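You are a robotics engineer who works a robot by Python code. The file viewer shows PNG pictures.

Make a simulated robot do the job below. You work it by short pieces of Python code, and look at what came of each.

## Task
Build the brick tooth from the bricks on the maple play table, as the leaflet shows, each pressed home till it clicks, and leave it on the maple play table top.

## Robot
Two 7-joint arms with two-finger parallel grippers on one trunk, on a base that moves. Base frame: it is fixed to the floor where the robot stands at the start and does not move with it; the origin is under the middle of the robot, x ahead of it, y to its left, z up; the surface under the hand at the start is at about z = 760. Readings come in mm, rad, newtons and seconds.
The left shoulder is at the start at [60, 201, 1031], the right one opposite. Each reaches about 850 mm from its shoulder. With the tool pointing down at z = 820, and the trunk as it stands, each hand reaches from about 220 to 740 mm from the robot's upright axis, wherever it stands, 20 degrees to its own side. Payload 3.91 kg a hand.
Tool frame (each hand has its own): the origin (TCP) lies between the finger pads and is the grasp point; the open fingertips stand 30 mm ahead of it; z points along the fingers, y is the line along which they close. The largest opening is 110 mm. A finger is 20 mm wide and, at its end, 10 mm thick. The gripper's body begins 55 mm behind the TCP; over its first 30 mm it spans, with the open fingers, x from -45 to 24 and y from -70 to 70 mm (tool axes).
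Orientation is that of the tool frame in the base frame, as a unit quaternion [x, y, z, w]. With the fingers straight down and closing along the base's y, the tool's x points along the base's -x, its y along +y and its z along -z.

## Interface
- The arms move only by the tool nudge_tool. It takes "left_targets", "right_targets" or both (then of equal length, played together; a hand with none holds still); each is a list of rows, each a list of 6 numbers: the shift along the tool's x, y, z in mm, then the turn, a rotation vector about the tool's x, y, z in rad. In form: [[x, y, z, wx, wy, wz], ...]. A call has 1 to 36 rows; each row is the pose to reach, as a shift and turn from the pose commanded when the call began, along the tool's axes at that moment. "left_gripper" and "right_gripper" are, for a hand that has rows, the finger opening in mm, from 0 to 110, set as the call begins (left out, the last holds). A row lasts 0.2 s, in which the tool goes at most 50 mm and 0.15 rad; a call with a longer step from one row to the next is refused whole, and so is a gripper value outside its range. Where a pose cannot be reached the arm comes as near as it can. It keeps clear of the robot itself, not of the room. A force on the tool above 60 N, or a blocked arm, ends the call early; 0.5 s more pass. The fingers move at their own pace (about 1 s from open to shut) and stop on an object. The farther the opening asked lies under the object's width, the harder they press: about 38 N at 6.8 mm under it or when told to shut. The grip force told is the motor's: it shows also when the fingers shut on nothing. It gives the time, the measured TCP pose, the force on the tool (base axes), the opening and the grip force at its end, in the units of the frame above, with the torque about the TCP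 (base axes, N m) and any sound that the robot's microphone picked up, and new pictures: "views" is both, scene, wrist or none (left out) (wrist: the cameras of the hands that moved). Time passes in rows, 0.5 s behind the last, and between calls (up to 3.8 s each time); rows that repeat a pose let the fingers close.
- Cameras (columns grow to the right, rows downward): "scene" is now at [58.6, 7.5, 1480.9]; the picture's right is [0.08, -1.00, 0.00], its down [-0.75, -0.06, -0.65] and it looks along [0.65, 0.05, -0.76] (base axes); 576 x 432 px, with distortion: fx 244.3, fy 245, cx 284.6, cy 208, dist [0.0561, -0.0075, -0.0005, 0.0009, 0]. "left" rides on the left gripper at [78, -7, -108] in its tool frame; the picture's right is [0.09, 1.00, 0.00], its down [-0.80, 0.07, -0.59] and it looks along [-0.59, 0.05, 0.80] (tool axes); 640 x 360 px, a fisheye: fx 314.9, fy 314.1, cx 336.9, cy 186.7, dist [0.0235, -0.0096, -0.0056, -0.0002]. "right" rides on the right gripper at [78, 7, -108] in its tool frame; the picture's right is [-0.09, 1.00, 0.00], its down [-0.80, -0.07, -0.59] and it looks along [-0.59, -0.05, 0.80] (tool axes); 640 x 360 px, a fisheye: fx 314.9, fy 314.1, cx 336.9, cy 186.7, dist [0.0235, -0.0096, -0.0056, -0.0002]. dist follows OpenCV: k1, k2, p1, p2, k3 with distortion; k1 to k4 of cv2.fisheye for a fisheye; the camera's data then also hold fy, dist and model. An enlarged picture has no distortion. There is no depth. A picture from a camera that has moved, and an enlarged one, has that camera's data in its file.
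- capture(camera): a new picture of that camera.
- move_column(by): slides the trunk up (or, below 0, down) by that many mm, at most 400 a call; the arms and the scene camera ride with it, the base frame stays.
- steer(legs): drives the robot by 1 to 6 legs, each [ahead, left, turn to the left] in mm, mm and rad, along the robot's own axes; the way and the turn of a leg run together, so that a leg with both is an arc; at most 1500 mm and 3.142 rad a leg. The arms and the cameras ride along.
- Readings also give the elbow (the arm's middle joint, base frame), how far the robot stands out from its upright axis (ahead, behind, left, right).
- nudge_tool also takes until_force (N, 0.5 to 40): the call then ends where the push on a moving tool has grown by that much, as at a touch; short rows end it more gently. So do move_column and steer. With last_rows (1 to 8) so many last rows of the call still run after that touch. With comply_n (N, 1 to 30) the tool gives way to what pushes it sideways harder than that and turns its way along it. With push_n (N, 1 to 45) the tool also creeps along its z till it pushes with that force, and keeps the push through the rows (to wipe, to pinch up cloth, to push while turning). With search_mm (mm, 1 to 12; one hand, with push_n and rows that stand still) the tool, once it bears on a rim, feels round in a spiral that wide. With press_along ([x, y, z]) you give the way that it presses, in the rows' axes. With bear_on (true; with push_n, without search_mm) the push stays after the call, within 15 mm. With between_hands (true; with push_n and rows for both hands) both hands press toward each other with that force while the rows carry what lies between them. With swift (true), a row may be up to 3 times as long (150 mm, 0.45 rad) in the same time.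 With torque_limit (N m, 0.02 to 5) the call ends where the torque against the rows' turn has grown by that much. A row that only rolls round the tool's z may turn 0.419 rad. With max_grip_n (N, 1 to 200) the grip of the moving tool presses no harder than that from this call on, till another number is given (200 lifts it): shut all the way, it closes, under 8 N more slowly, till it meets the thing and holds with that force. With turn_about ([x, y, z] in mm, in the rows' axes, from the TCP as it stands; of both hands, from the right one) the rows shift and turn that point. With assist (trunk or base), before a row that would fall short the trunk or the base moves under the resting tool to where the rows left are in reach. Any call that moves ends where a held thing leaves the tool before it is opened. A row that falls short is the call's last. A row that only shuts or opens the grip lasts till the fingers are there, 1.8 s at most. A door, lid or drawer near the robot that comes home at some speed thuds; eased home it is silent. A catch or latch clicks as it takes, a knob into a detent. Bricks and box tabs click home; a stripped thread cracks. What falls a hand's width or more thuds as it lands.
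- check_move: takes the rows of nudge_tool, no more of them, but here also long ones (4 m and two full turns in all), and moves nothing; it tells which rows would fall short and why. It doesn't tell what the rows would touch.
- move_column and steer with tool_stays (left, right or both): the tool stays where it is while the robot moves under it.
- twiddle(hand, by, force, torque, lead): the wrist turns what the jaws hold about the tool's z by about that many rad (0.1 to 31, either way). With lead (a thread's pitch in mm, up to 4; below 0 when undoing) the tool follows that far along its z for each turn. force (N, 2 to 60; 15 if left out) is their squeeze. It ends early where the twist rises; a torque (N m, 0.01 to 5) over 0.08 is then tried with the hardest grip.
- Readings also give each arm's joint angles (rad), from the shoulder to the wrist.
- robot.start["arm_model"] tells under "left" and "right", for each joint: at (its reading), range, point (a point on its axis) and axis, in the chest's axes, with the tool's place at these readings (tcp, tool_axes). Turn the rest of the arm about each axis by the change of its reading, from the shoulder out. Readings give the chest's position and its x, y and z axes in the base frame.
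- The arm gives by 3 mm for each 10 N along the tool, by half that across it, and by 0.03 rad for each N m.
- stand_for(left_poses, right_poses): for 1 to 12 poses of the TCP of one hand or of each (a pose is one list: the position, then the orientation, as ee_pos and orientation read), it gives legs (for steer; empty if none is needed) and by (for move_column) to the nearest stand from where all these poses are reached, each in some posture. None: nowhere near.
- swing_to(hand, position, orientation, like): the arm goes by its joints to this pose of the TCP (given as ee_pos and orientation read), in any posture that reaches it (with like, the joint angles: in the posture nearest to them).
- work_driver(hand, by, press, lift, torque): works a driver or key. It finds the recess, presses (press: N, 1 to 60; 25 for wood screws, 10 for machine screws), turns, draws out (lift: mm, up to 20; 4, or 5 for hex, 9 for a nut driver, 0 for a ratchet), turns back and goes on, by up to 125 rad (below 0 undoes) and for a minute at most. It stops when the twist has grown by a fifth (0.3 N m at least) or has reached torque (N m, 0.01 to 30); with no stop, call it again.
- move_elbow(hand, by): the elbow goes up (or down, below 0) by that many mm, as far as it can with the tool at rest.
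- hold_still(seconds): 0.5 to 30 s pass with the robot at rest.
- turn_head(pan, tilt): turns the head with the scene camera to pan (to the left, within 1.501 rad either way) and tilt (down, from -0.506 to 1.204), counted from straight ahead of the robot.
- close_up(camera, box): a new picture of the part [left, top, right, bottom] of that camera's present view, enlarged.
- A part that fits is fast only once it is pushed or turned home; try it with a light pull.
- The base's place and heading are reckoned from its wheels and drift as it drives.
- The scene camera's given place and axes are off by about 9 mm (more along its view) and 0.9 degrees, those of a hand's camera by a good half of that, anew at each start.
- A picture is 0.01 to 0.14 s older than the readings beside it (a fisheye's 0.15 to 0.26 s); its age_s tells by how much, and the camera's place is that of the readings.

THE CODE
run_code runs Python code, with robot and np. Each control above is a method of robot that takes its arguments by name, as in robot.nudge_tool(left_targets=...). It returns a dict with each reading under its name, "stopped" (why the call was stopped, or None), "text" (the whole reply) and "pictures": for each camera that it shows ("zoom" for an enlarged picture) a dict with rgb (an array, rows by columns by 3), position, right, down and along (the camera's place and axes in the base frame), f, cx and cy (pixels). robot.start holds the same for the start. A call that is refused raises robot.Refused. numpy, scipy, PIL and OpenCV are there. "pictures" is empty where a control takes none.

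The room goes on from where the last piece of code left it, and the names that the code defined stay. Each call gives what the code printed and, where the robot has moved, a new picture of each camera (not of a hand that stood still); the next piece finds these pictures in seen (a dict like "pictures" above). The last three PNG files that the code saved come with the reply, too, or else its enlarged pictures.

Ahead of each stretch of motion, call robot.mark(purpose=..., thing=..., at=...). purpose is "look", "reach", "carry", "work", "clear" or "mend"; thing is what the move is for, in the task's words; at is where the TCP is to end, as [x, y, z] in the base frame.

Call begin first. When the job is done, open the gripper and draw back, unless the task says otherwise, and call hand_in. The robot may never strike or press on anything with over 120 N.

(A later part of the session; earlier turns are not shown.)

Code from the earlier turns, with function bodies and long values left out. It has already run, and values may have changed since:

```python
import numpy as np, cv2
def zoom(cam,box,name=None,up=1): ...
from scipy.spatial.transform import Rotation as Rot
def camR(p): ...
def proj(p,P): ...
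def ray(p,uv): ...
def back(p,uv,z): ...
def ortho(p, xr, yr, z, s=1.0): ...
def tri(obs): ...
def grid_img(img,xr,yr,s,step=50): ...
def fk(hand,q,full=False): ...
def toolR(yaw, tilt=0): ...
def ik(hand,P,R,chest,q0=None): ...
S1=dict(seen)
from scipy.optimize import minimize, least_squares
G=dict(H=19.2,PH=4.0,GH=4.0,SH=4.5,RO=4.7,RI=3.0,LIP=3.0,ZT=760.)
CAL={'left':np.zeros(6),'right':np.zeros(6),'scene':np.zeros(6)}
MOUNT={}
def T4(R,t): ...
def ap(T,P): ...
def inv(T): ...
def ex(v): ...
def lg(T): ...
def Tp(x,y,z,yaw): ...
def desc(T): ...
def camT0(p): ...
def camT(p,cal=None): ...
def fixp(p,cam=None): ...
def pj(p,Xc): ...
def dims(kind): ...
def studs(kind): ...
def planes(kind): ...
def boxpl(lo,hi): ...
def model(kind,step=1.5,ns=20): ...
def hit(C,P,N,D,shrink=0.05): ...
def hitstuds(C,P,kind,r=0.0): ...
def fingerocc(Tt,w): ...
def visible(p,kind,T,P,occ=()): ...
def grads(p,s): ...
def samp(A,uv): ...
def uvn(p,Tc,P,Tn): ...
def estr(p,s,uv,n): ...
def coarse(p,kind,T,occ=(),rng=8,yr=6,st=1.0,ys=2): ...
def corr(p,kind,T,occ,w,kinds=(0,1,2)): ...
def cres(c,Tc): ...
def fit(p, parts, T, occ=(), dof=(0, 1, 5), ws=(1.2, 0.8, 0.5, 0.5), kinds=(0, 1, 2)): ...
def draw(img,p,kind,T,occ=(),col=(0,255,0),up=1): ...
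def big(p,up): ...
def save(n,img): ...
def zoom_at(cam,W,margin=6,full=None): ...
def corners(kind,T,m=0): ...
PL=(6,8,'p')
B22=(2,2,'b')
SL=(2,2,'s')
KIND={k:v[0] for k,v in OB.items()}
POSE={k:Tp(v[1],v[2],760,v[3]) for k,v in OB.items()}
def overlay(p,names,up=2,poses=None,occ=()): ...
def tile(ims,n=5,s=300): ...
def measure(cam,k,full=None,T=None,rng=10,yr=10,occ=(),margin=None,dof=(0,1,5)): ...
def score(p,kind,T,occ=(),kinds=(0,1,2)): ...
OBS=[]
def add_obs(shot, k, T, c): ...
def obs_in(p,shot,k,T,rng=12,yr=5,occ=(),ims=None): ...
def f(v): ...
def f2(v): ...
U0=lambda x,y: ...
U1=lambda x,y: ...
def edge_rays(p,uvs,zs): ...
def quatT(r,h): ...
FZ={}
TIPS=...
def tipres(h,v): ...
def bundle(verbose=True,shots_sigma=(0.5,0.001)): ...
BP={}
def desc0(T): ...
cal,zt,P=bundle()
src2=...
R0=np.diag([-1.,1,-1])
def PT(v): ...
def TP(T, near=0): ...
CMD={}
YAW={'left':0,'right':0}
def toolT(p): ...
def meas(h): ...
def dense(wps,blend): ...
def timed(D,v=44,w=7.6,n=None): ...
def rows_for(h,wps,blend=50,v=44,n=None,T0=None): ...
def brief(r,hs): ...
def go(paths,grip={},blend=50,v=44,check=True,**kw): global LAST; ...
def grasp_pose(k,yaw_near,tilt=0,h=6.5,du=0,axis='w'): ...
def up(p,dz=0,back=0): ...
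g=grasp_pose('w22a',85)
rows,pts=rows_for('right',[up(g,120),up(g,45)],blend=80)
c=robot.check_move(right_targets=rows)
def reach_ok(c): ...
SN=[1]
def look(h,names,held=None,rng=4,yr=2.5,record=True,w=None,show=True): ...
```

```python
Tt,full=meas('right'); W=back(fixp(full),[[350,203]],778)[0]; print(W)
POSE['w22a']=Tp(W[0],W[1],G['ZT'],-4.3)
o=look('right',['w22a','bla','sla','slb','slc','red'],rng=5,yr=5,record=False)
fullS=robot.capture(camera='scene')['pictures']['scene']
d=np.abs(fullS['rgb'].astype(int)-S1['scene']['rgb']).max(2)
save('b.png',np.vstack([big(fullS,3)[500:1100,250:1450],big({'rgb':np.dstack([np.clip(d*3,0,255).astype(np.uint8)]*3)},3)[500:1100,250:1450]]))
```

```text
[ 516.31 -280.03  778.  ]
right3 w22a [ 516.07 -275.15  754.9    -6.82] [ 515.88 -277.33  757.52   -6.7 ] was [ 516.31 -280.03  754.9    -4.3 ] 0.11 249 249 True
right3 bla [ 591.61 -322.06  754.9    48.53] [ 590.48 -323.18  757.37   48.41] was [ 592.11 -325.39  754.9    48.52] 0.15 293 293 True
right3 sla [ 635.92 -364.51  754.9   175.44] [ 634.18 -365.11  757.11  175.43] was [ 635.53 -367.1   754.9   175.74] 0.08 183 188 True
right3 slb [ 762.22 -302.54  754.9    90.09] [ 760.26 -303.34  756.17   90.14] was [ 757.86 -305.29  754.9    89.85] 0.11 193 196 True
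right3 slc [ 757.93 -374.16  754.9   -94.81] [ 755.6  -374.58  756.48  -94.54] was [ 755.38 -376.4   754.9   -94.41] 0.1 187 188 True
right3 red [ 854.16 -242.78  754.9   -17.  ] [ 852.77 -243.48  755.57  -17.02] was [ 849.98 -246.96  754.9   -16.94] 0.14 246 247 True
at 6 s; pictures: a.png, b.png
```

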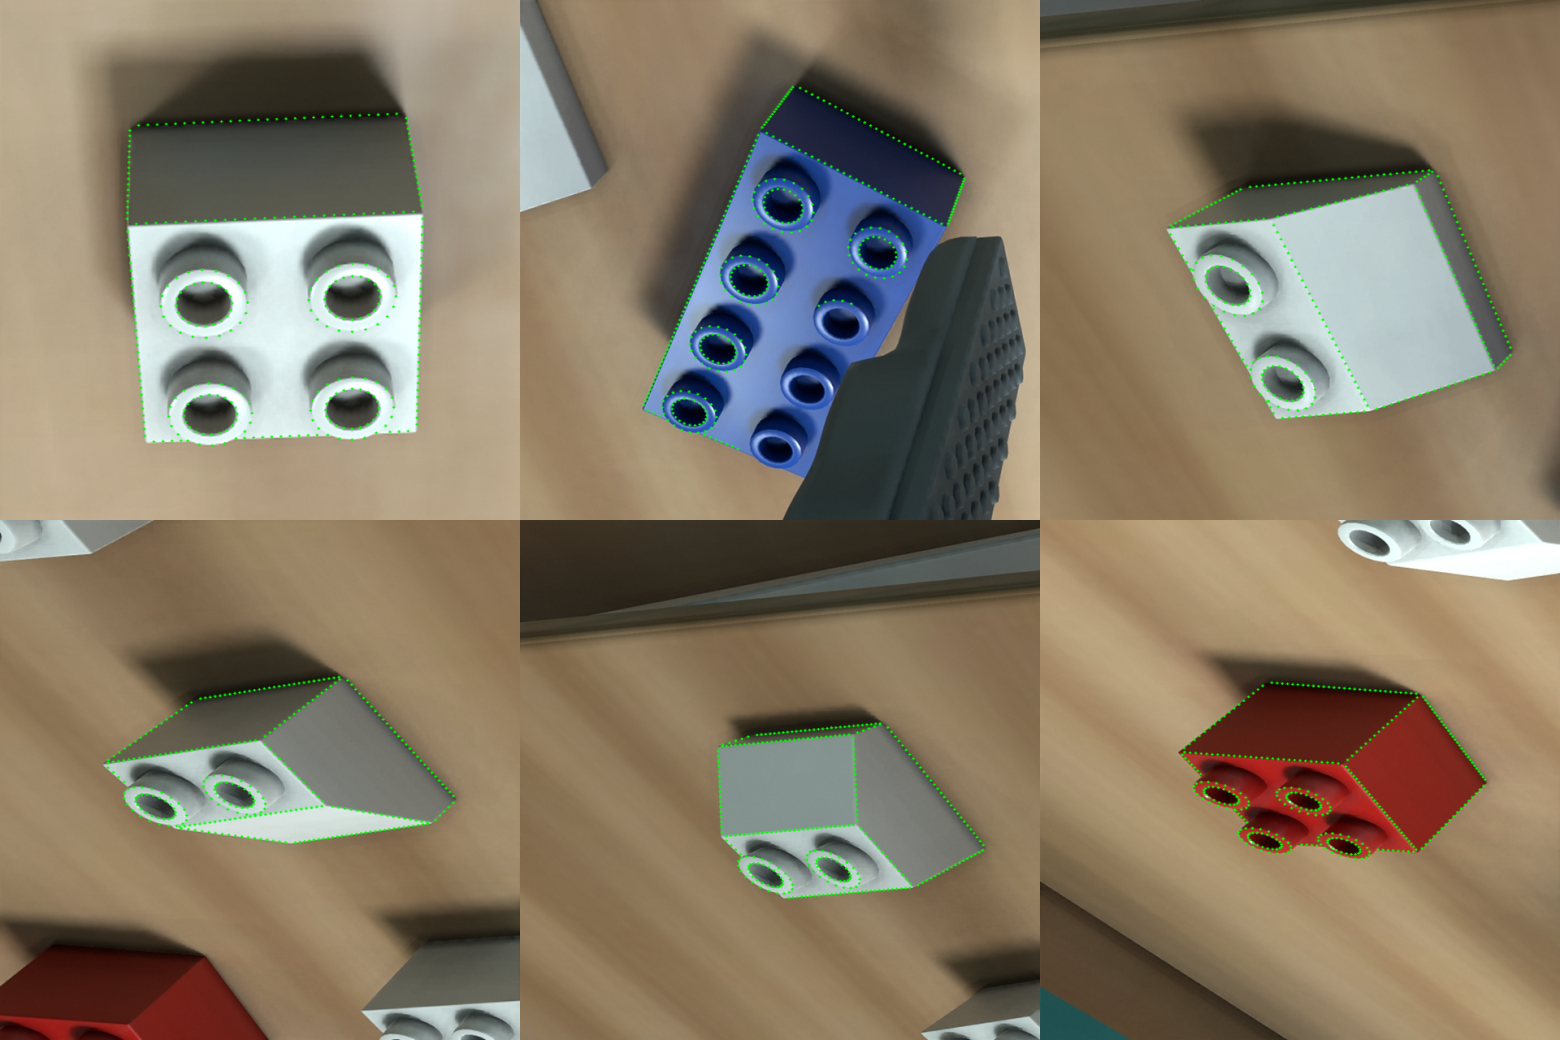

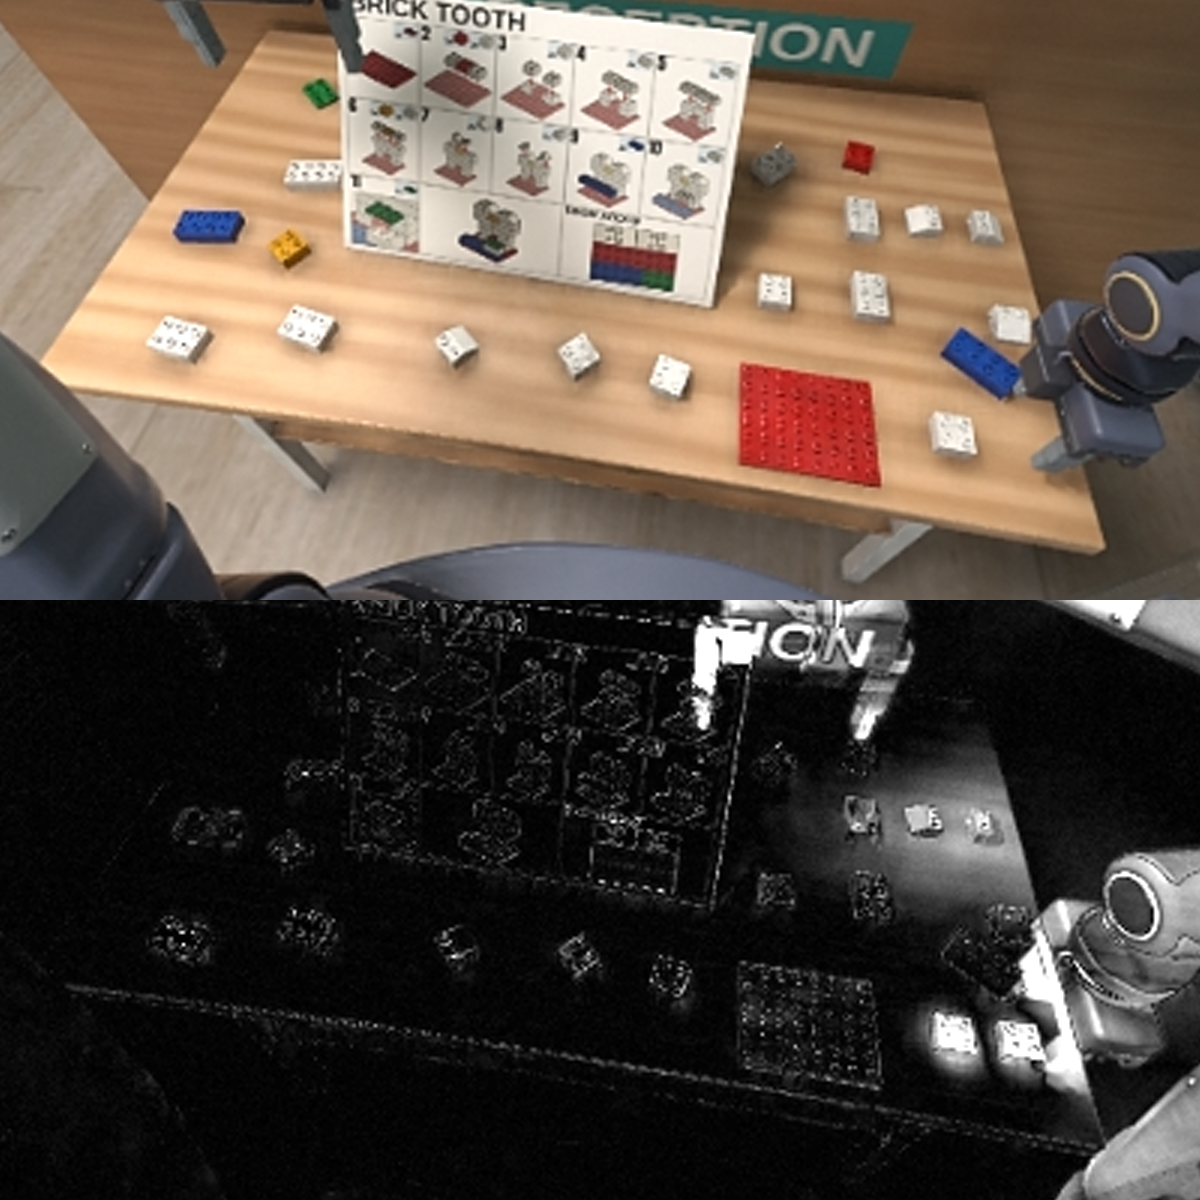

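```python
def retire(k):
    n=k+'_old%d'%len(BP)
    for ob in OBS:
        if ob['k']==k: ob['k']=n
    BP[n]=BP.pop(k,POSE[k]).copy()
retire('w22a'); POSE['w22a']=o['w22a']; 
o=look('right',['w22a','bla','sla','slb','slc','red'],rng=4,yr=2.5,show=False)
def recal(**kw):
    cal,zt,P=bundle(shots_sigma=(0.8,0.0015),**kw); CAL.update(cal); G['ZT']=zt
    for k in P:
        BP[k]=P[k]
        if k in POSE: POSE[k]=P[k]
recal()
print(desc(POSE['w22a']), TP(CMD['right']), TP(meas('right')[0]), LAST['right_ee_pos'])
```

```text
right4 w22a [ 516.07 -275.15  754.9    -6.81] [ 515.87 -277.36  757.57   -6.72] was [ 516.07 -275.15  754.9    -6.82] 0.1 246 249 True
right4 bla [ 591.65 -322.08  754.9    48.53] [ 590.61 -323.13  757.14   48.42] was [ 592.11 -325.39  754.9    48.52] 0.15 293 293 True
right4 sla [ 635.91 -364.47  754.9   175.43] [ 634.05 -365.12  757.27  175.41] was [ 635.53 -367.1   754.9   175.74] 0.09 183 188 True
right4 slb [ 762.25 -302.49  754.9    90.04] [ 760.15 -303.34  756.26   90.1 ] was [ 757.86 -305.29  754.9    89.85] 0.1 193 196 True
right4 slc [ 757.92 -374.16  754.9   -94.86] [ 755.59 -374.57  756.48  -94.6 ] was [ 755.38 -376.4   754.9   -94.41] 0.1 187 188 True
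right4 red [ 854.14 -242.85  754.9   -17.04] [ 853.1  -243.37  755.41  -17.05] was [ 849.98 -246.96  754.9   -16.94] 0.14 247 247 True
right [-1.42 -2.81 -1.19] [-0.17  0.15  0.2 ] sd [0.35 0.29 0.53] [0.07 0.1  0.11]
left [-1.15 -4.68 -0.12] [ 0.7   0.21 -0.37] sd [0.47 0.46 0.53] [0.14 0.14 0.12]
zt 755.65 0.66 stand [0.02 0.25 0.06] cost 2.0161426972204874
   left0 [-0.17 -0.19  0.68] [0.04 0.02 0.03]
   left1 [ 0.    0.44 -0.62] [-0.02 -0.02 -0.02]
   right0 [ 0.15  0.02 -0.45] [ 0.04  0.02 -0.03]
   right1 [ 0.72 -0.11 -1.42] [-0.04 -0.06  0.06]
   right4 [-0.88 -1.93  0.7 ] [0.04 0.04 0.01]
[ 516.47 -278.6   755.65   -6.85    0.      0.  ] [ 517.06 -337.32  836.4    85.76    0.     -0.  ] [ 515.36 -336.48  837.29   85.58    0.13   -0.27] [514.0, -336.9, 837.4]
at 6 s; pictures: 099_zoom.png, 100_zoom.png, 101_zoom.png
```

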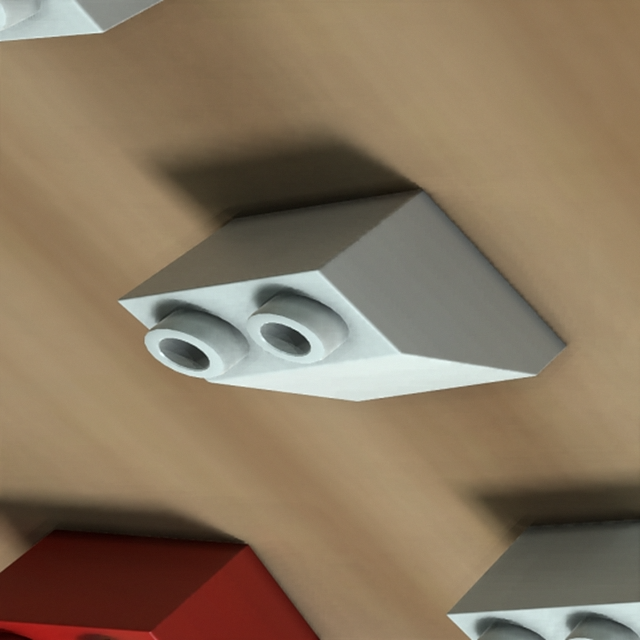

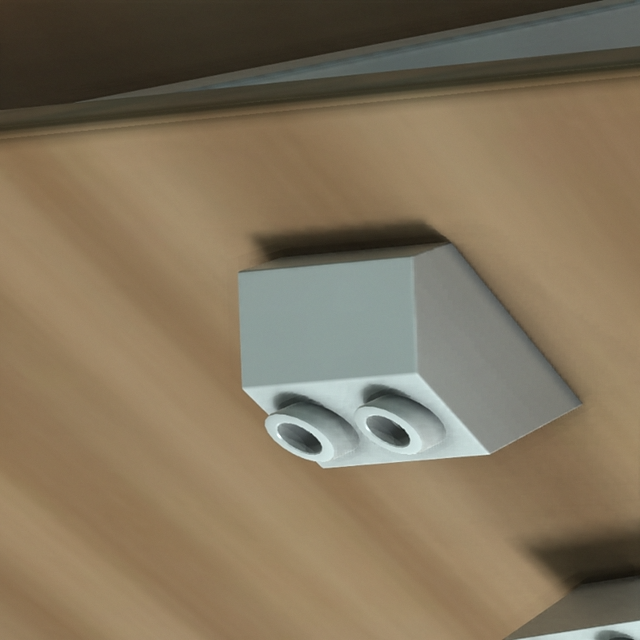

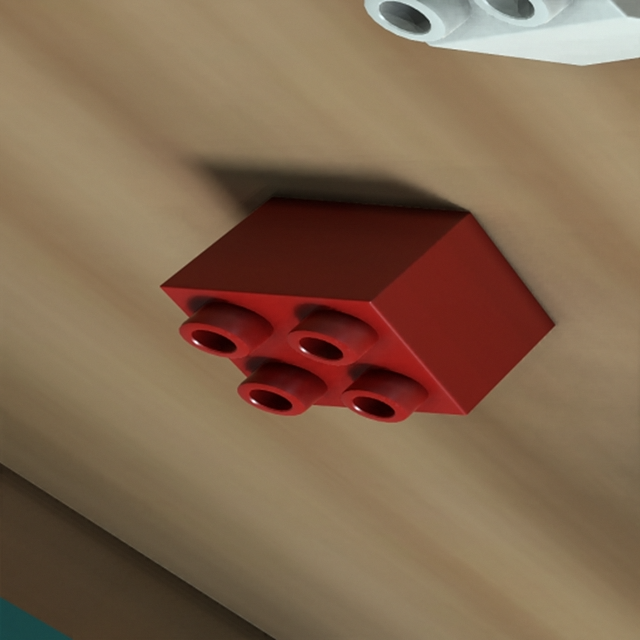

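```python
def look(h,names,held=None,rng=4,yr=2.5,record=True,w=None,show=True):
    SN[0]+=1; shot=f'{h}{SN[0]}'; Tt,full=meas(h); w=LAST[h+'_gripper_width'] if w is None else w
    occ=fingerocc(Tt,w); ims=[]; out={}; CMD[h]=Tt
    for k in names:
        o=occ+[(POSE[j],planes(KIND[j]),KIND[j]) for j in KIND if j!=k and j!=held and np.linalg.norm(POSE[j][:3,3]-POSE[k][:3,3])<150]
        try:
            T,c,im=measure(h,k,full,rng=rng,yr=yr,occ=o); T4_,c4=fit(c['p'],KIND[k],T,o,dof=(0,1,2,5),ws=(0.8,0.5,0.4))
        except Exception as e: print(k,'not seen'); continue
        ok=len(c4['P'])>0.85*c4['N'] and c4['rms']<0.17 and c4['N']>80
        print(shot,k,desc(T4_)[:4],'was',desc(POSE[k])[:4],round(c4['rms'],2),len(c4['P']),c4['N'],ok)
        if ok and record: add_obs(shot,k,T4_,c4)
        if ok: out[k]=T4_
        ims.append(draw(big(c['p'],1),c['p'],KIND[k],T4_,o))
    if ims: save('a.png',tile(ims,min(len(ims),3),400))
    return out
def grasp_pose(k,yaw_near,tilt=0,h=6.5,du=0,axis='w',T=None):
    d=desc0(POSE[k] if T is None else T); per=90 if KIND[k]==B22 else 180; y0=d[3]+(0 if axis=='w' else 90)
    yaw=(y0-yaw_near+per/2)%per-per/2+yaw_near
    R=PT([0,0,0,yaw,tilt])[:3,:3]; cam=Rot.from_euler('z',yaw,degrees=True).apply([-1,0,0])
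    tip=np.r_[d[:2],d[2]+h+10*abs(np.sin(np.radians(tilt)))]+cam*du
    return np.r_[tip-30*R[:,2],yaw,tilt,0]
def grip(h,w,**kw):
    global LAST
    r=robot.nudge_tool(**{h+'_targets':[[0]*6],h+'_gripper':w},**kw); LAST=r; brief(r,[h]); return r
o=look('right',['w22a'],record=False)
g=grasp_pose('w22a',85,T=o['w22a'],h=7); print(g)
robot.mark(purpose='reach',thing='white 2x2 brick',at=g[:3].round(1).tolist())
r=go({'right':[up(g,38),g]},blend=25,v=35)
o=look('right',['w22a'])
print('in tool',lg(inv(CMD['right'])@o['w22a'])[:3])
```

```text
right5 w22a [ 515.97 -277.49  757.75   -6.8 ] was [ 516.47 -278.6   755.65   -6.85] 0.11 244 249 True
[ 515.97 -277.49  794.75   83.2     0.      0.  ]
right pos [515.3, -279.4, 794.8] F [0.5, -0.2, -0.1] M [0.01, 0.04, 0.01] w 52.1 gf 0.1 elbow [395.8, -358.9, 1276.6] q [0.604, 0.501, 0.216, 2.272, -1.105, 0.468, -0.855]
t 7.3 stopped None ["right joints allow a turn about the tool's z of: [5.934, -2.269]"]
  miss [ 0.31 -0.27  0.65] [ 0.13 -0.5  -0.42]
right6 w22a [ 516.58 -277.09  755.03   -6.71] was [ 516.47 -278.6   755.65   -6.85] 0.12 249 252 True
in tool [-0.34 -0.14 40.37]
at 7 s; pictures: scene, right, a.png
```

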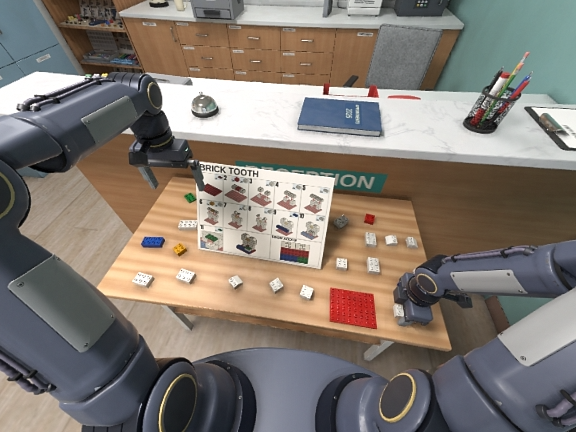

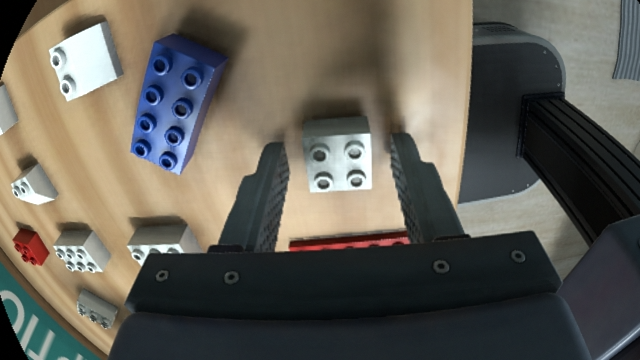

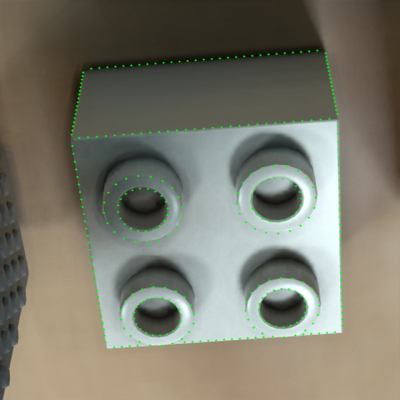

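```python
robot.mark(purpose='reach',thing='white 2x2 brick',at=[516.5,-277.3,792])
r=robot.nudge_tool(right_targets=[[0,0,3.2,0,0,0]]*4,right_gripper=20); LAST=r; brief(r,['right'])
def inhand(h,k,Tb=None,rng=3,name='b.png',dof=(0,1,2,3,4,5)):
    Tt,full=meas(h); w=31.8
    occ=fingerocc(Tt,w); T=Tt@Tb
    p=zoom_at(h,corners(KIND[k],T,rng+1),2,full)
    if rng>0: T=coarse(p,KIND[k],T,occ,rng,2,0.7,1)
    T,c=fit(p,KIND[k],T,occ,dof=(0,1,2,5)); T,c=fit(p,KIND[k],T,occ,dof=dof,ws=(0.6,0.4,0.3))
    B=inv(Tt)@T; print('held',k,'in tool',B[:3,3],'world',desc(T),round(c['rms'],3),len(c['P']),c['N'])
    if name: save(name,draw(big(p,1.5),p,KIND[k],T,occ,up=1.5))
    return B
Tt,_=meas('right'); B=inhand('right','w22a',inv(Tt)@o['w22a'])
```

```text
right pos [515.3, -278.0, 792.0] F [-0.3, 0.0, 0.3] M [0.01, 0.03, 0.0] w 30.5 gf 37.9 elbow [396.3, -363.1, 1278.6] q [0.599, 0.511, 0.204, 2.272, -1.119, 0.459, -0.834]
t 8.2 stopped None ["right joints allow a turn about the tool's z of: [5.934, -2.269]"]
held w22a in tool [-0.59 -0.09 34.44] world [ 516.3  -278.2   755.44   -7.37   -0.05    0.55] 0.101 218 228
at 8 s; pictures: scene, right, b.png
```

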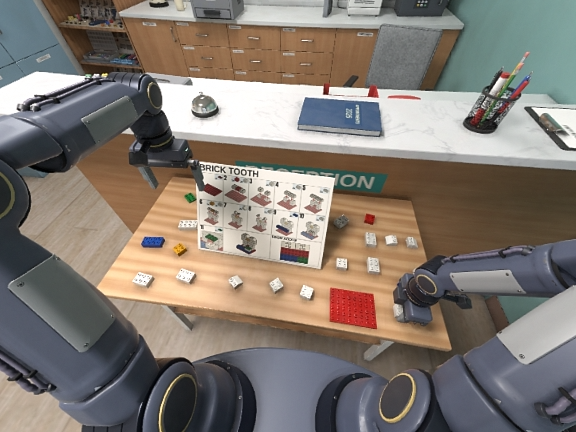

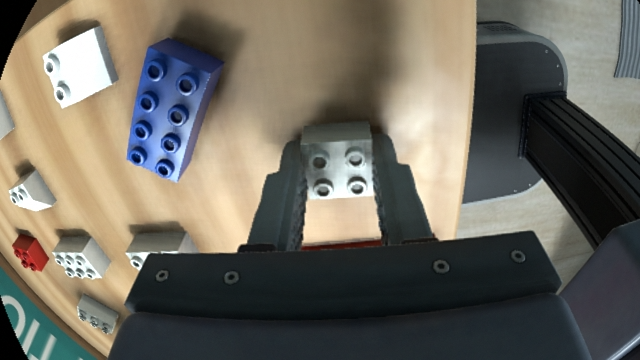

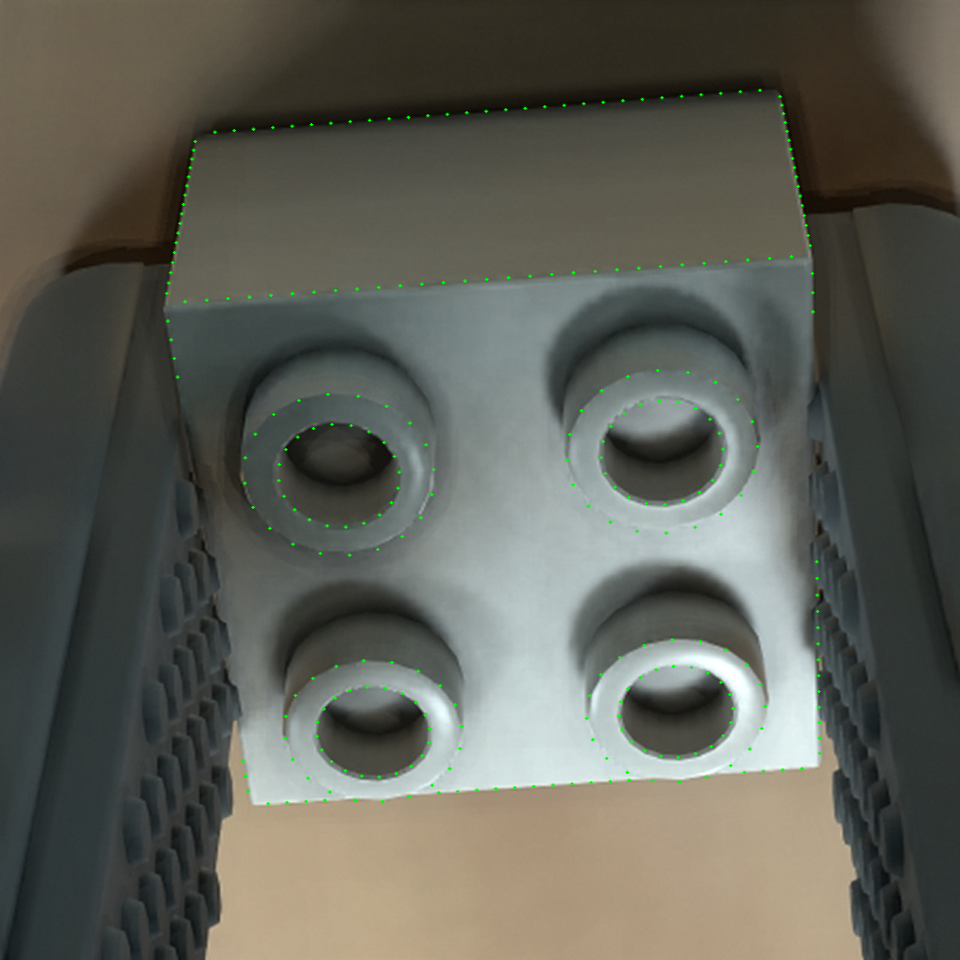

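```python
Tt,full=meas('right'); print(TP(Tt,85),full['age_s'])
o2=look('right',['bla','sla','slb','w23a'],w=31)
for ob in OBS[-8:]: print(ob['shot'],ob['k'],lg(MOUNT['right']@ex(CAL['right'])@ob['Tc'])[:3])
ch=np.array(LAST['chest position']); print(fk('right',LAST['right_joint angles'])[0]+ch, ch, LAST['chest axes'],LAST['trunk travel left (down, up)'])
for i in range(2):
    B=inhand('right','w22a',B,rng=0,name=None)
```

```text
[ 516.08 -279.02  789.88   83.13   -0.42    0.06] 0.236
right7 bla [ 590.47 -324.29  755.42   48.39] was [ 591.01 -324.87  755.65   48.32] 0.15 453 463 True
right7 sla [ 634.24 -366.2   754.98  175.48] was [ 634.37 -366.84  755.65  175.4 ] 0.13 152 173 True
right7 slb [ 760.46 -304.64  754.39   90.05] was [ 758.87 -305.94  755.65   90.09] 0.13 195 196 True
right7 w23a [ 656.05 -225.73  755.66   -4.91] was [ 655.69 -227.45  755.65   -4.67] 0.05 11 11 False
right4 sla [  19.54 -120.87   79.44]
right4 slb [ -51.55 -241.97   79.57]
right4 slc [  19.82 -242.78   79.63]
right4 red [-118.34 -330.14   79.71]
right6 w22a [-0.34 -0.14 40.37]
right7 bla [ 36.3  -79.23  34.28]
right7 sla [  72.68 -127.7    34.5 ]
right7 slb [  -3.52 -245.66   35.77]
[ 514.36 -279.49  792.81] [ 204.3   28.6 1030.9] [[1.0, 0.0003, -0.0017], [-0.0003, 1.0, 0.0002], [0.0017, -0.0002, 1.0]] [-475.0, 115.0]
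held w22a in tool [-0.61 -0.08 34.44] world [ 516.3  -278.18  755.45   -7.35   -0.05    0.61] 0.101 218 228
held w22a in tool [-0.6  -0.08 34.44] world [ 516.29 -278.18  755.45   -7.34   -0.03    0.6 ] 0.101 216 227
at 8 s; pictures: a.png
```

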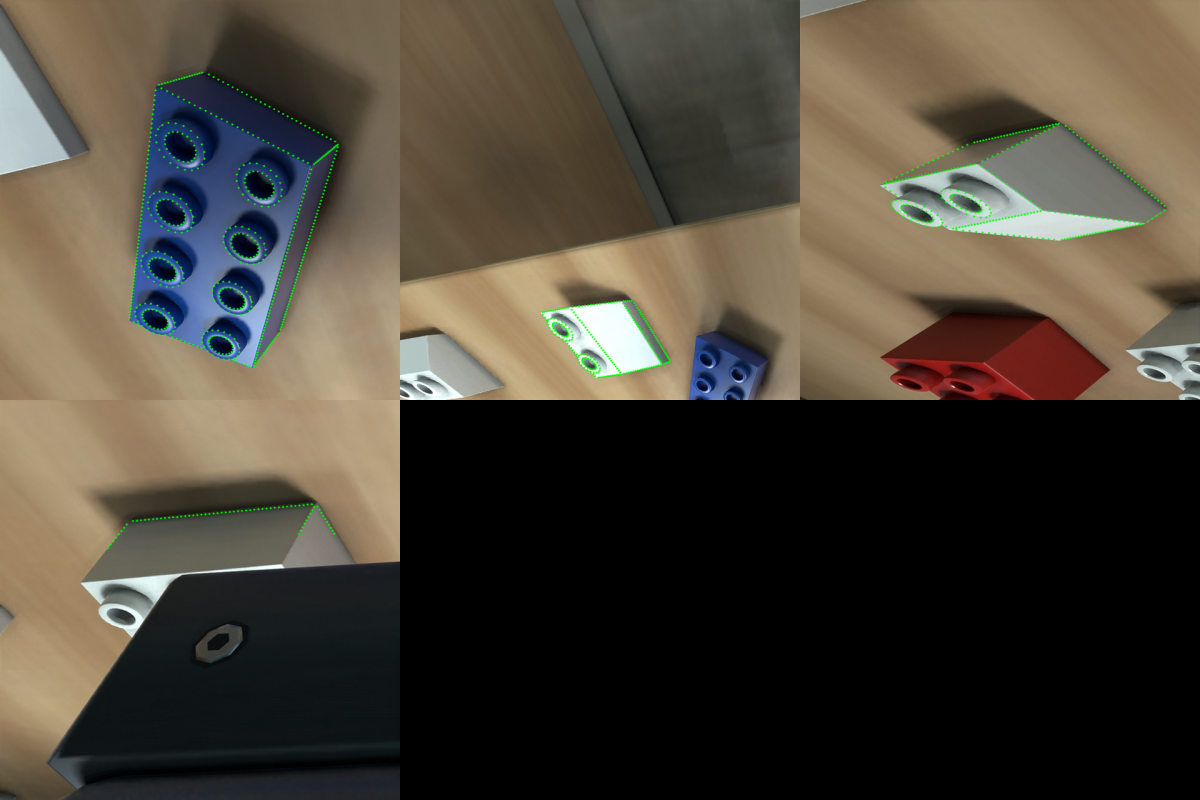

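```python
OBS[:]=[ob for ob in OBS if ob['shot']!='right6']
robot.mark(purpose='mend',thing='white 2x2 brick',at=[516.3,-278,794.5])
r=robot.nudge_tool(right_targets=[[0,0,0,0,0,0],[0,0,0,0,0,0],[0,0,-2.8,0,0,0]],right_gripper=38); brief(r,['right'])
r=grip('right',20)
B=inhand('right','w22a',B@Tp(0,0,-2.8,0),rng=2)
```

```text
right pos [515.9, -279.1, 794.7] F [0.1, -0.5, 0.4] M [0.01, -0.01, 0.0] w 37.9 gf 0.0 elbow [395.8, -361.1, 1279.8] q [0.604, 0.501, 0.215, 2.272, -1.101, 0.469, -0.852]
t 9.9 stopped None ["right joints allow a turn about the tool's z of: [5.934, -2.269]"]
right pos [514.9, -279.0, 793.6] F [-0.4, -0.3, 0.7] M [0.01, 0.0, 0.0] w 30.8 gf 37.7 elbow [399.0, -360.4, 1276.6] q [0.604, 0.503, 0.213, 2.271, -1.101, 0.469, -0.852]
t 10.7 stopped None ["right joints allow a turn about the tool's z of: [5.934, -2.269]"]
held w22a in tool [-0.52 -0.15 37.15] world [ 517.26 -277.65  756.6    -7.2     0.02    0.41] 0.105 228 232
at 11 s; pictures: scene, b.png
```

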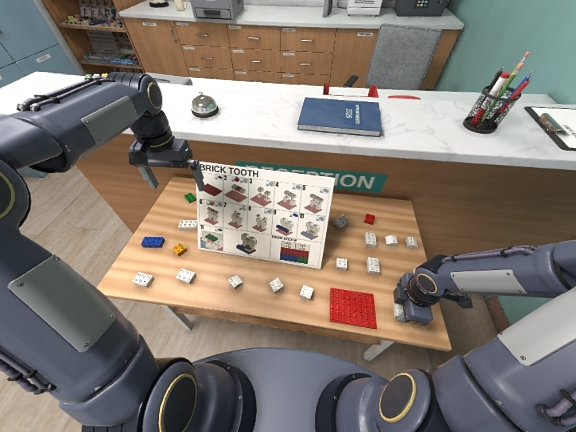

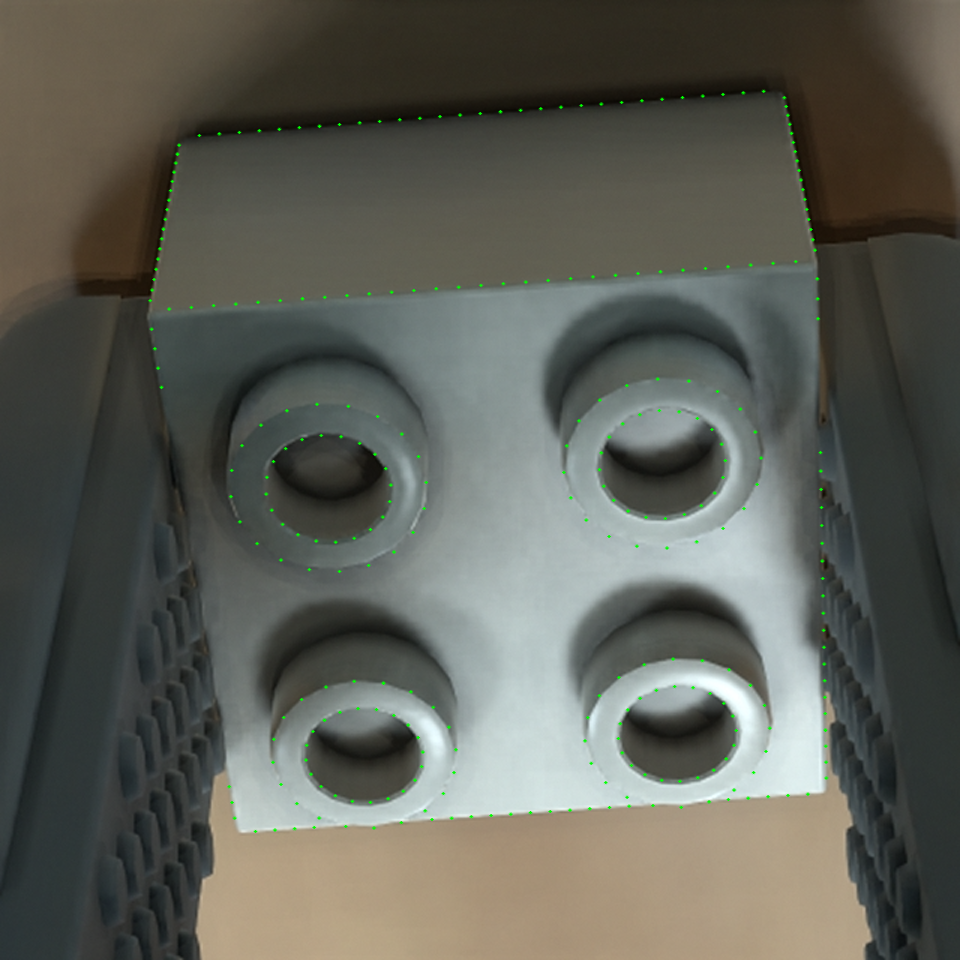

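```python
src3=r'''
EST=CMD
def fuse(h,r,gain=0.25):
    f=robot.capture(camera=h)['pictures'][h]; f['cam']=h
    Tc=toolT(f); Tq=quatT(r,h); Tr=Tc@ex(lg(inv(Tc)@Tq)/2)
    e=lg(inv(EST[h])@Tr); print('  reading-est',h,(Tr[:3,3]-EST[h][:3,3]).round(2),np.degrees(e[3:]).round(2))
    if np.linalg.norm(e[:3])>3.5: gain=1
    EST[h]=EST[h]@ex(gain*e)
def setpose(p):
    if p['cam']!='scene':
        T=EST[p['cam']]@MOUNT[p['cam']]; p.update(position=T[:3,3],right=T[:3,0],down=T[:3,1],along=T[:3,2])
    return p
def meas(h):
    f=robot.capture(camera=h)['pictures'][h]; f['cam']=h; return EST[h].copy(),setpose(f)
def zoom_at(cam,W,margin=6,full=None):
    if full is None: full=meas(cam)[1]
    uv=proj(fixp(full,cam),np.array(W,float).reshape(-1,3)); lo=uv.min(0)-margin; hi=uv.max(0)+margin
    h,w=full['rgb'].shape[:2]
    box=[int(max(lo[0],0)),int(max(lo[1],0)),int(min(hi[0]+1,w)),int(min(hi[1]+1,h))]
    p=robot.close_up(camera=cam,box=box)['pictures']['zoom']; p['cam']=cam; return setpose(p)
def nudge(rows,grip={},**kw):
    global LAST
    args={h+'_targets':[list(map(float,x)) for x in rw] for h,rw in rows.items()}
    for h,g in grip.items(): args[h+'_gripper']=g
    r=robot.nudge_tool(**args,**kw); LAST=r; brief(r,rows)
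    for h,rw in rows.items():
        EST[h]=EST[h]@ex(np.array(rw[-1],float))
        fuse(h,r,0.25 if r['stopped'] is None and 'push_n' not in kw else 1.0)
    return r
def go(paths,grip={},blend=50,v=44,check=True,rest=0,delay={},**kw):
    R={h:rows_for(h,w,blend[h] if isinstance(blend,dict) else blend,v) for h,w in paths.items()}
    rows={h:[[0.]*6]*delay.get(h,0)+R[h][0] for h in R}; n=max(len(x) for x in rows.values())+rest
    rows={h:x+[x[-1]]*(n-len(x)) for h,x in rows.items()}
    assert n<=36,n
    if check:
        c=robot.check_move(**{h+'_targets':x for h,x in rows.items()})
        if check=='only': print(n,c['text']); return R
        if not reach_ok(c): print('CHECK',c['text']); raise RuntimeError('not reachable')
    r=nudge(rows,grip,**kw)
    for h in R: YAW[h]=R[h][1][-1][3]
    return r
def grip(h,w,**kw): return nudge({h:[[0]*6]},{h:w},**kw)
def slot(x,y,lev,yaw=0,dz=0): return Tp(x,y,G['PH']+lev*G['H']+dz,yaw)
def place_pose(h,k,B,Ttg,near):
    # tool pose that puts the held brick on Ttg, keeping the hand's lean
    Tb=EST[h]@B; d=desc0(Tb); t=desc0(Ttg); cur=TP(EST[h],YAW[h])
    per={B22:90,SL:360}.get(KIND[k],180)
    dy=t[3]-d[3]; dy=(cur[3]+dy-near+per/2)%per-per/2+near-cur[3]
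    pos=t[:3]+Rot.from_euler('z',dy,degrees=True).apply(cur[:3]-d[:3])
    return np.r_[pos,cur[3]+dy,cur[4],cur[5]]
'''
open('mot2.py','w').write(src3); exec(src3)
recal()
EST['right']=PT([515.7,-278.6,794.0,83.2,-0.1,0]); YAW['right']=83.2
tg=POSE['plate']@slot(32,-32,0)
pp=place_pose('right','w22a',B,tg,85); print(pp, desc(POSE['plate']))
cur=TP(EST['right'],85)
robot.mark(purpose='carry',thing='white 2x2 brick',at=pp[:3].round(1).tolist())
r=go({'right':[up(cur,42),up(pp,40),up(pp,11)]},blend=30,v=35)
def pair(h,k,B,base='plate',others=(),rng=3,Tbase=None):
    # fit the held brick and the model in one settled view
    B=inhand(h,k,B,rng=1.5,name='b.png'); Tt,full=meas(h); Th=Tt@B
    occ=fingerocc(Tt,31.8)+[(Th,planes(KIND[k]),KIND[k])]
    T=POSE['plate'] if Tbase is None else Tbase
    parts=[(PL,np.eye(4))]+[(KIND[j],L) for j,L in BUILT.items()]
    c0=Th[:3,3]; W=[c0+[a,b,c] for a in(-42,42) for b in(-42,42) for c in (-25,5)]
    p=zoom_at(h,W,2,full)
    o=occ+[(T@L,planes(kd),kd) for kd,L in parts[1:]]
    if rng>0: T=coarse(p,PL,T,o,rng,1.0,0.7,0.5)
    T,c=fit(p,parts,T,occ,dof=(0,1,2,5)); T6,c6=fit(p,parts,T,occ,dof=range(6),ws=(0.5,0.4))
    print('model',desc(T),round(c['rms'],3),len(c['P']),c['N'],'6dof',desc(T6),round(c6['rms'],3))
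    img=big(p,1.8)
    for i,(kd,L) in enumerate(parts): draw(img,p,kd,T6@L,occ+[(T6@L2,planes(k2),k2) for j,(k2,L2) in enumerate(parts) if j!=i],up=1.8)
    draw(img,p,KIND[k],Th,occ[:-1],(255,0,255),1.8); save('a.png',img)
    print('brick in model',desc(inv(T)@Th),'6dof',desc(inv(T6)@Th))
    return B,T,T6,c6
BUILT={}
B,Tm,Tm6,c6=pair('right','w22a',B)
```

```text
right [-1.37 -2.7  -1.27] [-0.13  0.13  0.21] sd [0.34 0.27 0.53] [0.06 0.09 0.1 ]
left [-1.13 -4.66 -0.09] [ 0.7   0.2  -0.36] sd [0.47 0.46 0.52] [0.14 0.14 0.12]
zt 755.54 0.6 stand [-0.07  0.38  0.07] cost 1.9763838118789703
   left0 [-0.16 -0.22  0.7 ] [0.04 0.02 0.03]
   left1 [ 0.    0.41 -0.58] [-0.02 -0.02 -0.02]
   right0 [ 0.14  0.01 -0.43] [ 0.03  0.02 -0.04]
   right1 [ 0.9  -0.21 -1.4 ] [-0.05 -0.04  0.04]
   right4 [-0.7  -2.05  0.84] [ 0.01  0.07 -0.02]
   right7 [-0.23  0.02 -0.3 ] [ 0.06 -0.04  0.05]
[ 551.04 -180.89  797.69   85.72   -0.1    -0.  ] [ 521.98 -145.79  755.54   -4.72    0.      0.  ]
right pos [549.8, -180.3, 808.6] F [-0.4, -0.4, -0.7] M [0.01, -0.01, 0.01] w 30.8 gf 37.7 elbow [448.0, -324.4, 1272.1] q [0.311, 0.602, 0.309, 2.236, -1.103, 0.593, -0.536]
t 12.5 stopped None ["right joints allow a turn about the tool's z of: [5.585, -2.618]"]
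  reading-est right [-0.41  0.37  0.19] [0.28 0.09 0.14]
held w22a in tool [-0.39 -0.06 36.96] world [ 551.08 -180.37  771.78   -4.76   -0.03    0.08] 0.097 219 229
model [ 519.31 -146.53  756.21   -4.52    0.      0.  ] 0.158 452 470 6dof [ 519.28 -146.44  756.24   -4.52    0.21    0.2 ] 0.126
brick in model [ 34.33 -31.23  15.57  -0.24  -0.03   0.08] 6dof [ 34.31 -31.27  15.77  -0.24  -0.24  -0.12]
at 12 s; pictures: scene, right, b.png, a.png
```

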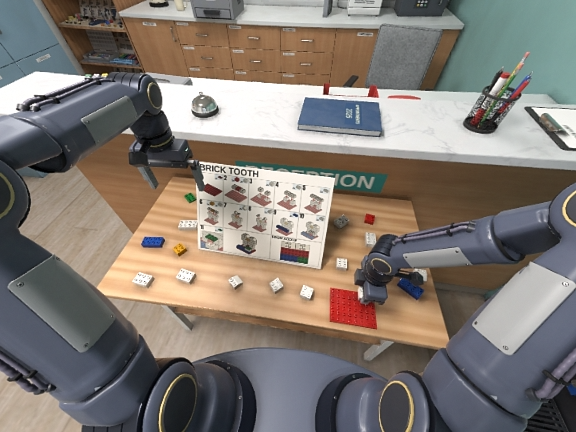

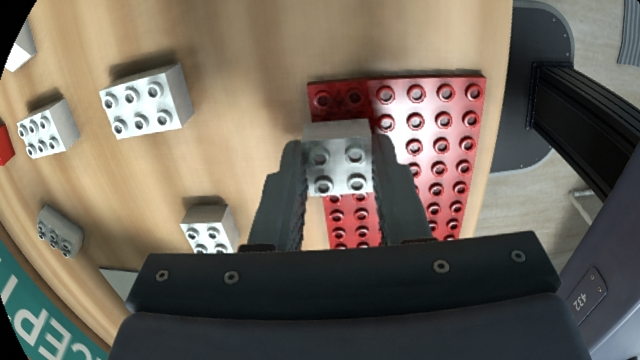

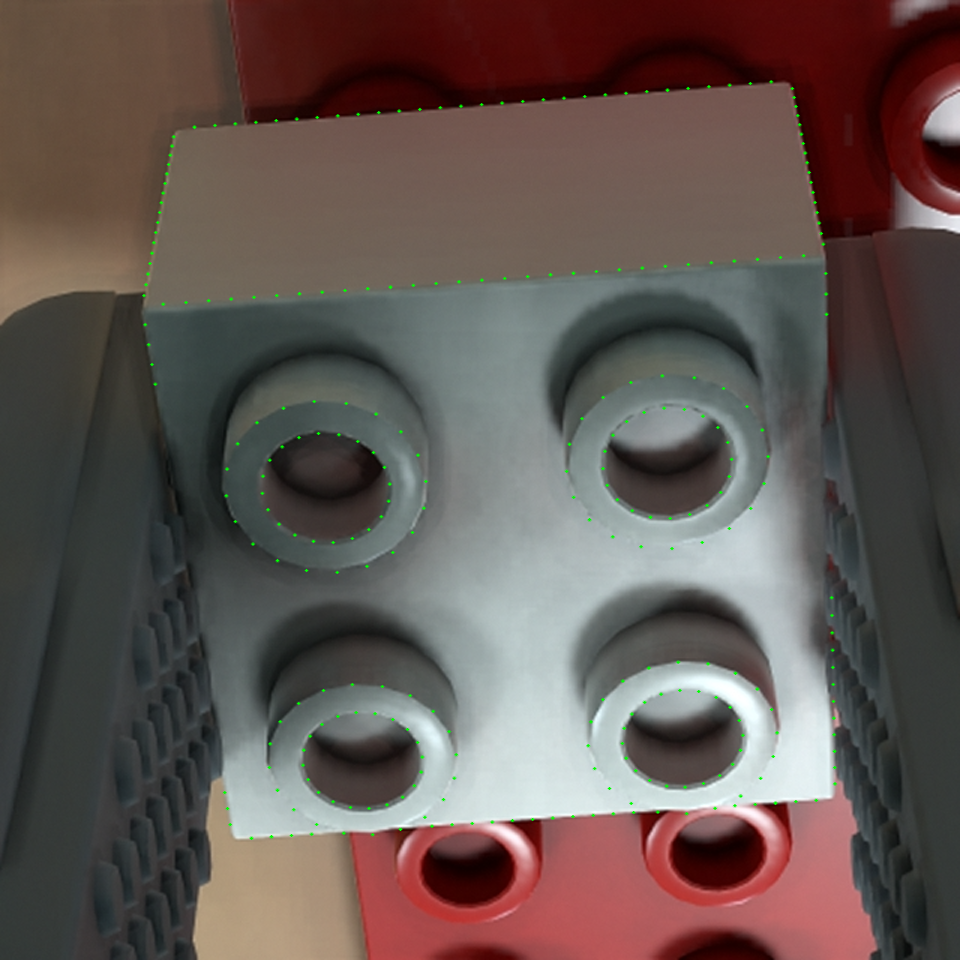

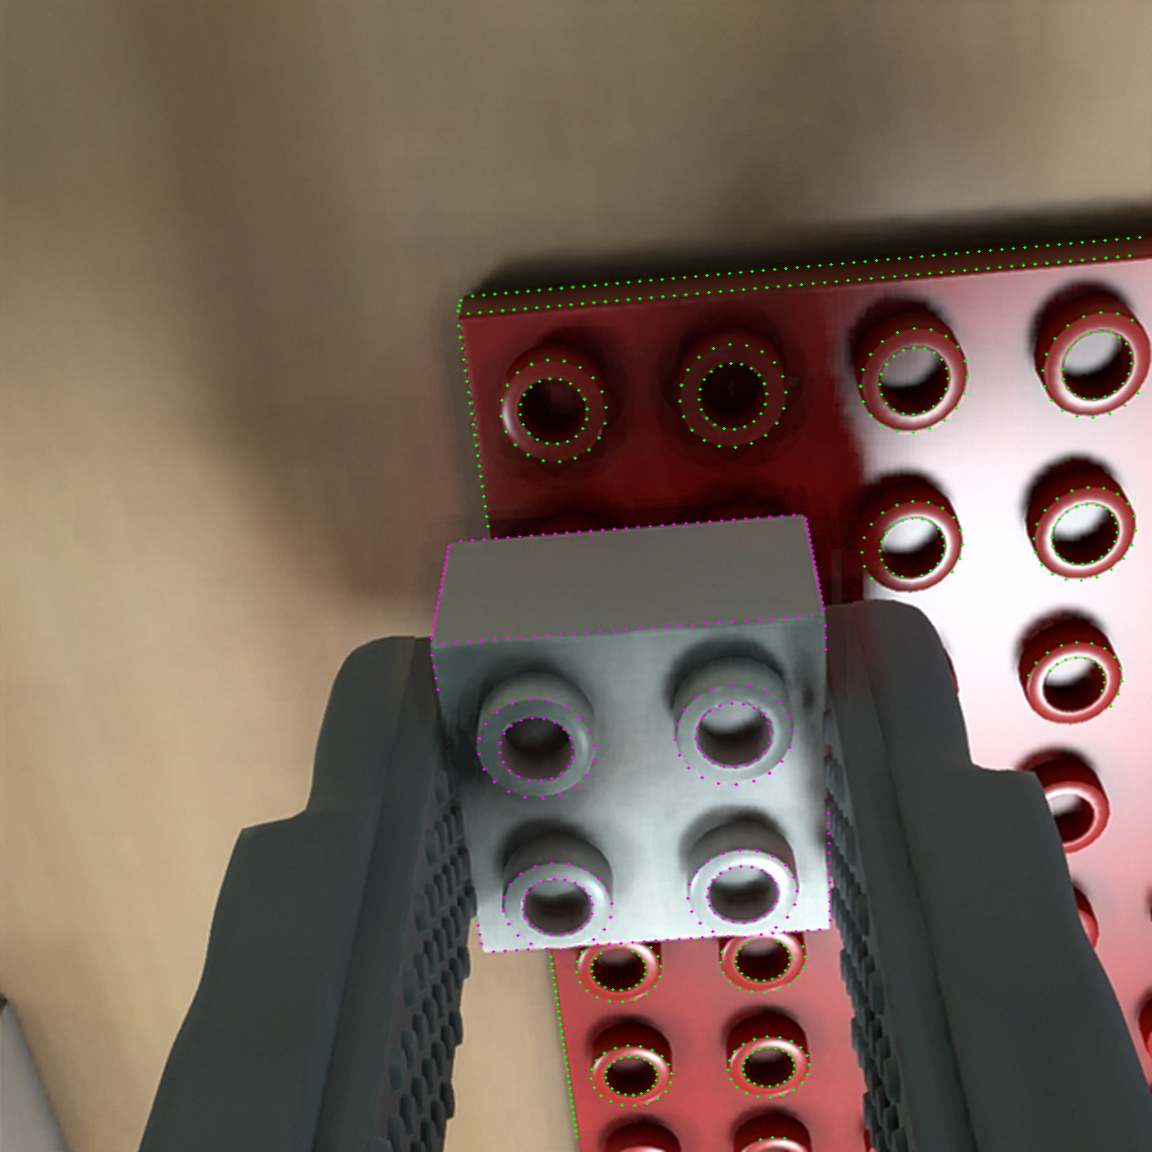

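```python
B,Tm,Tm6,c6=pair('right','w22a',B,Tbase=Tm,rng=2)
print(robot.capture(camera='right')['text'])
```

```text
held w22a in tool [-0.4  -0.07 36.96] world [ 551.08 -180.36  771.78   -4.76   -0.06    0.12] 0.099 222 229
model [ 519.31 -146.53  756.2    -4.52    0.      0.  ] 0.156 452 470 6dof [ 519.28 -146.44  756.25   -4.52    0.21    0.19] 0.127
brick in model [ 34.34 -31.22  15.57  -0.24  -0.06   0.12] 6dof [ 34.32 -31.25  15.76  -0.24  -0.27  -0.08]
taken
at 12 s; pictures: b.png, a.png
```

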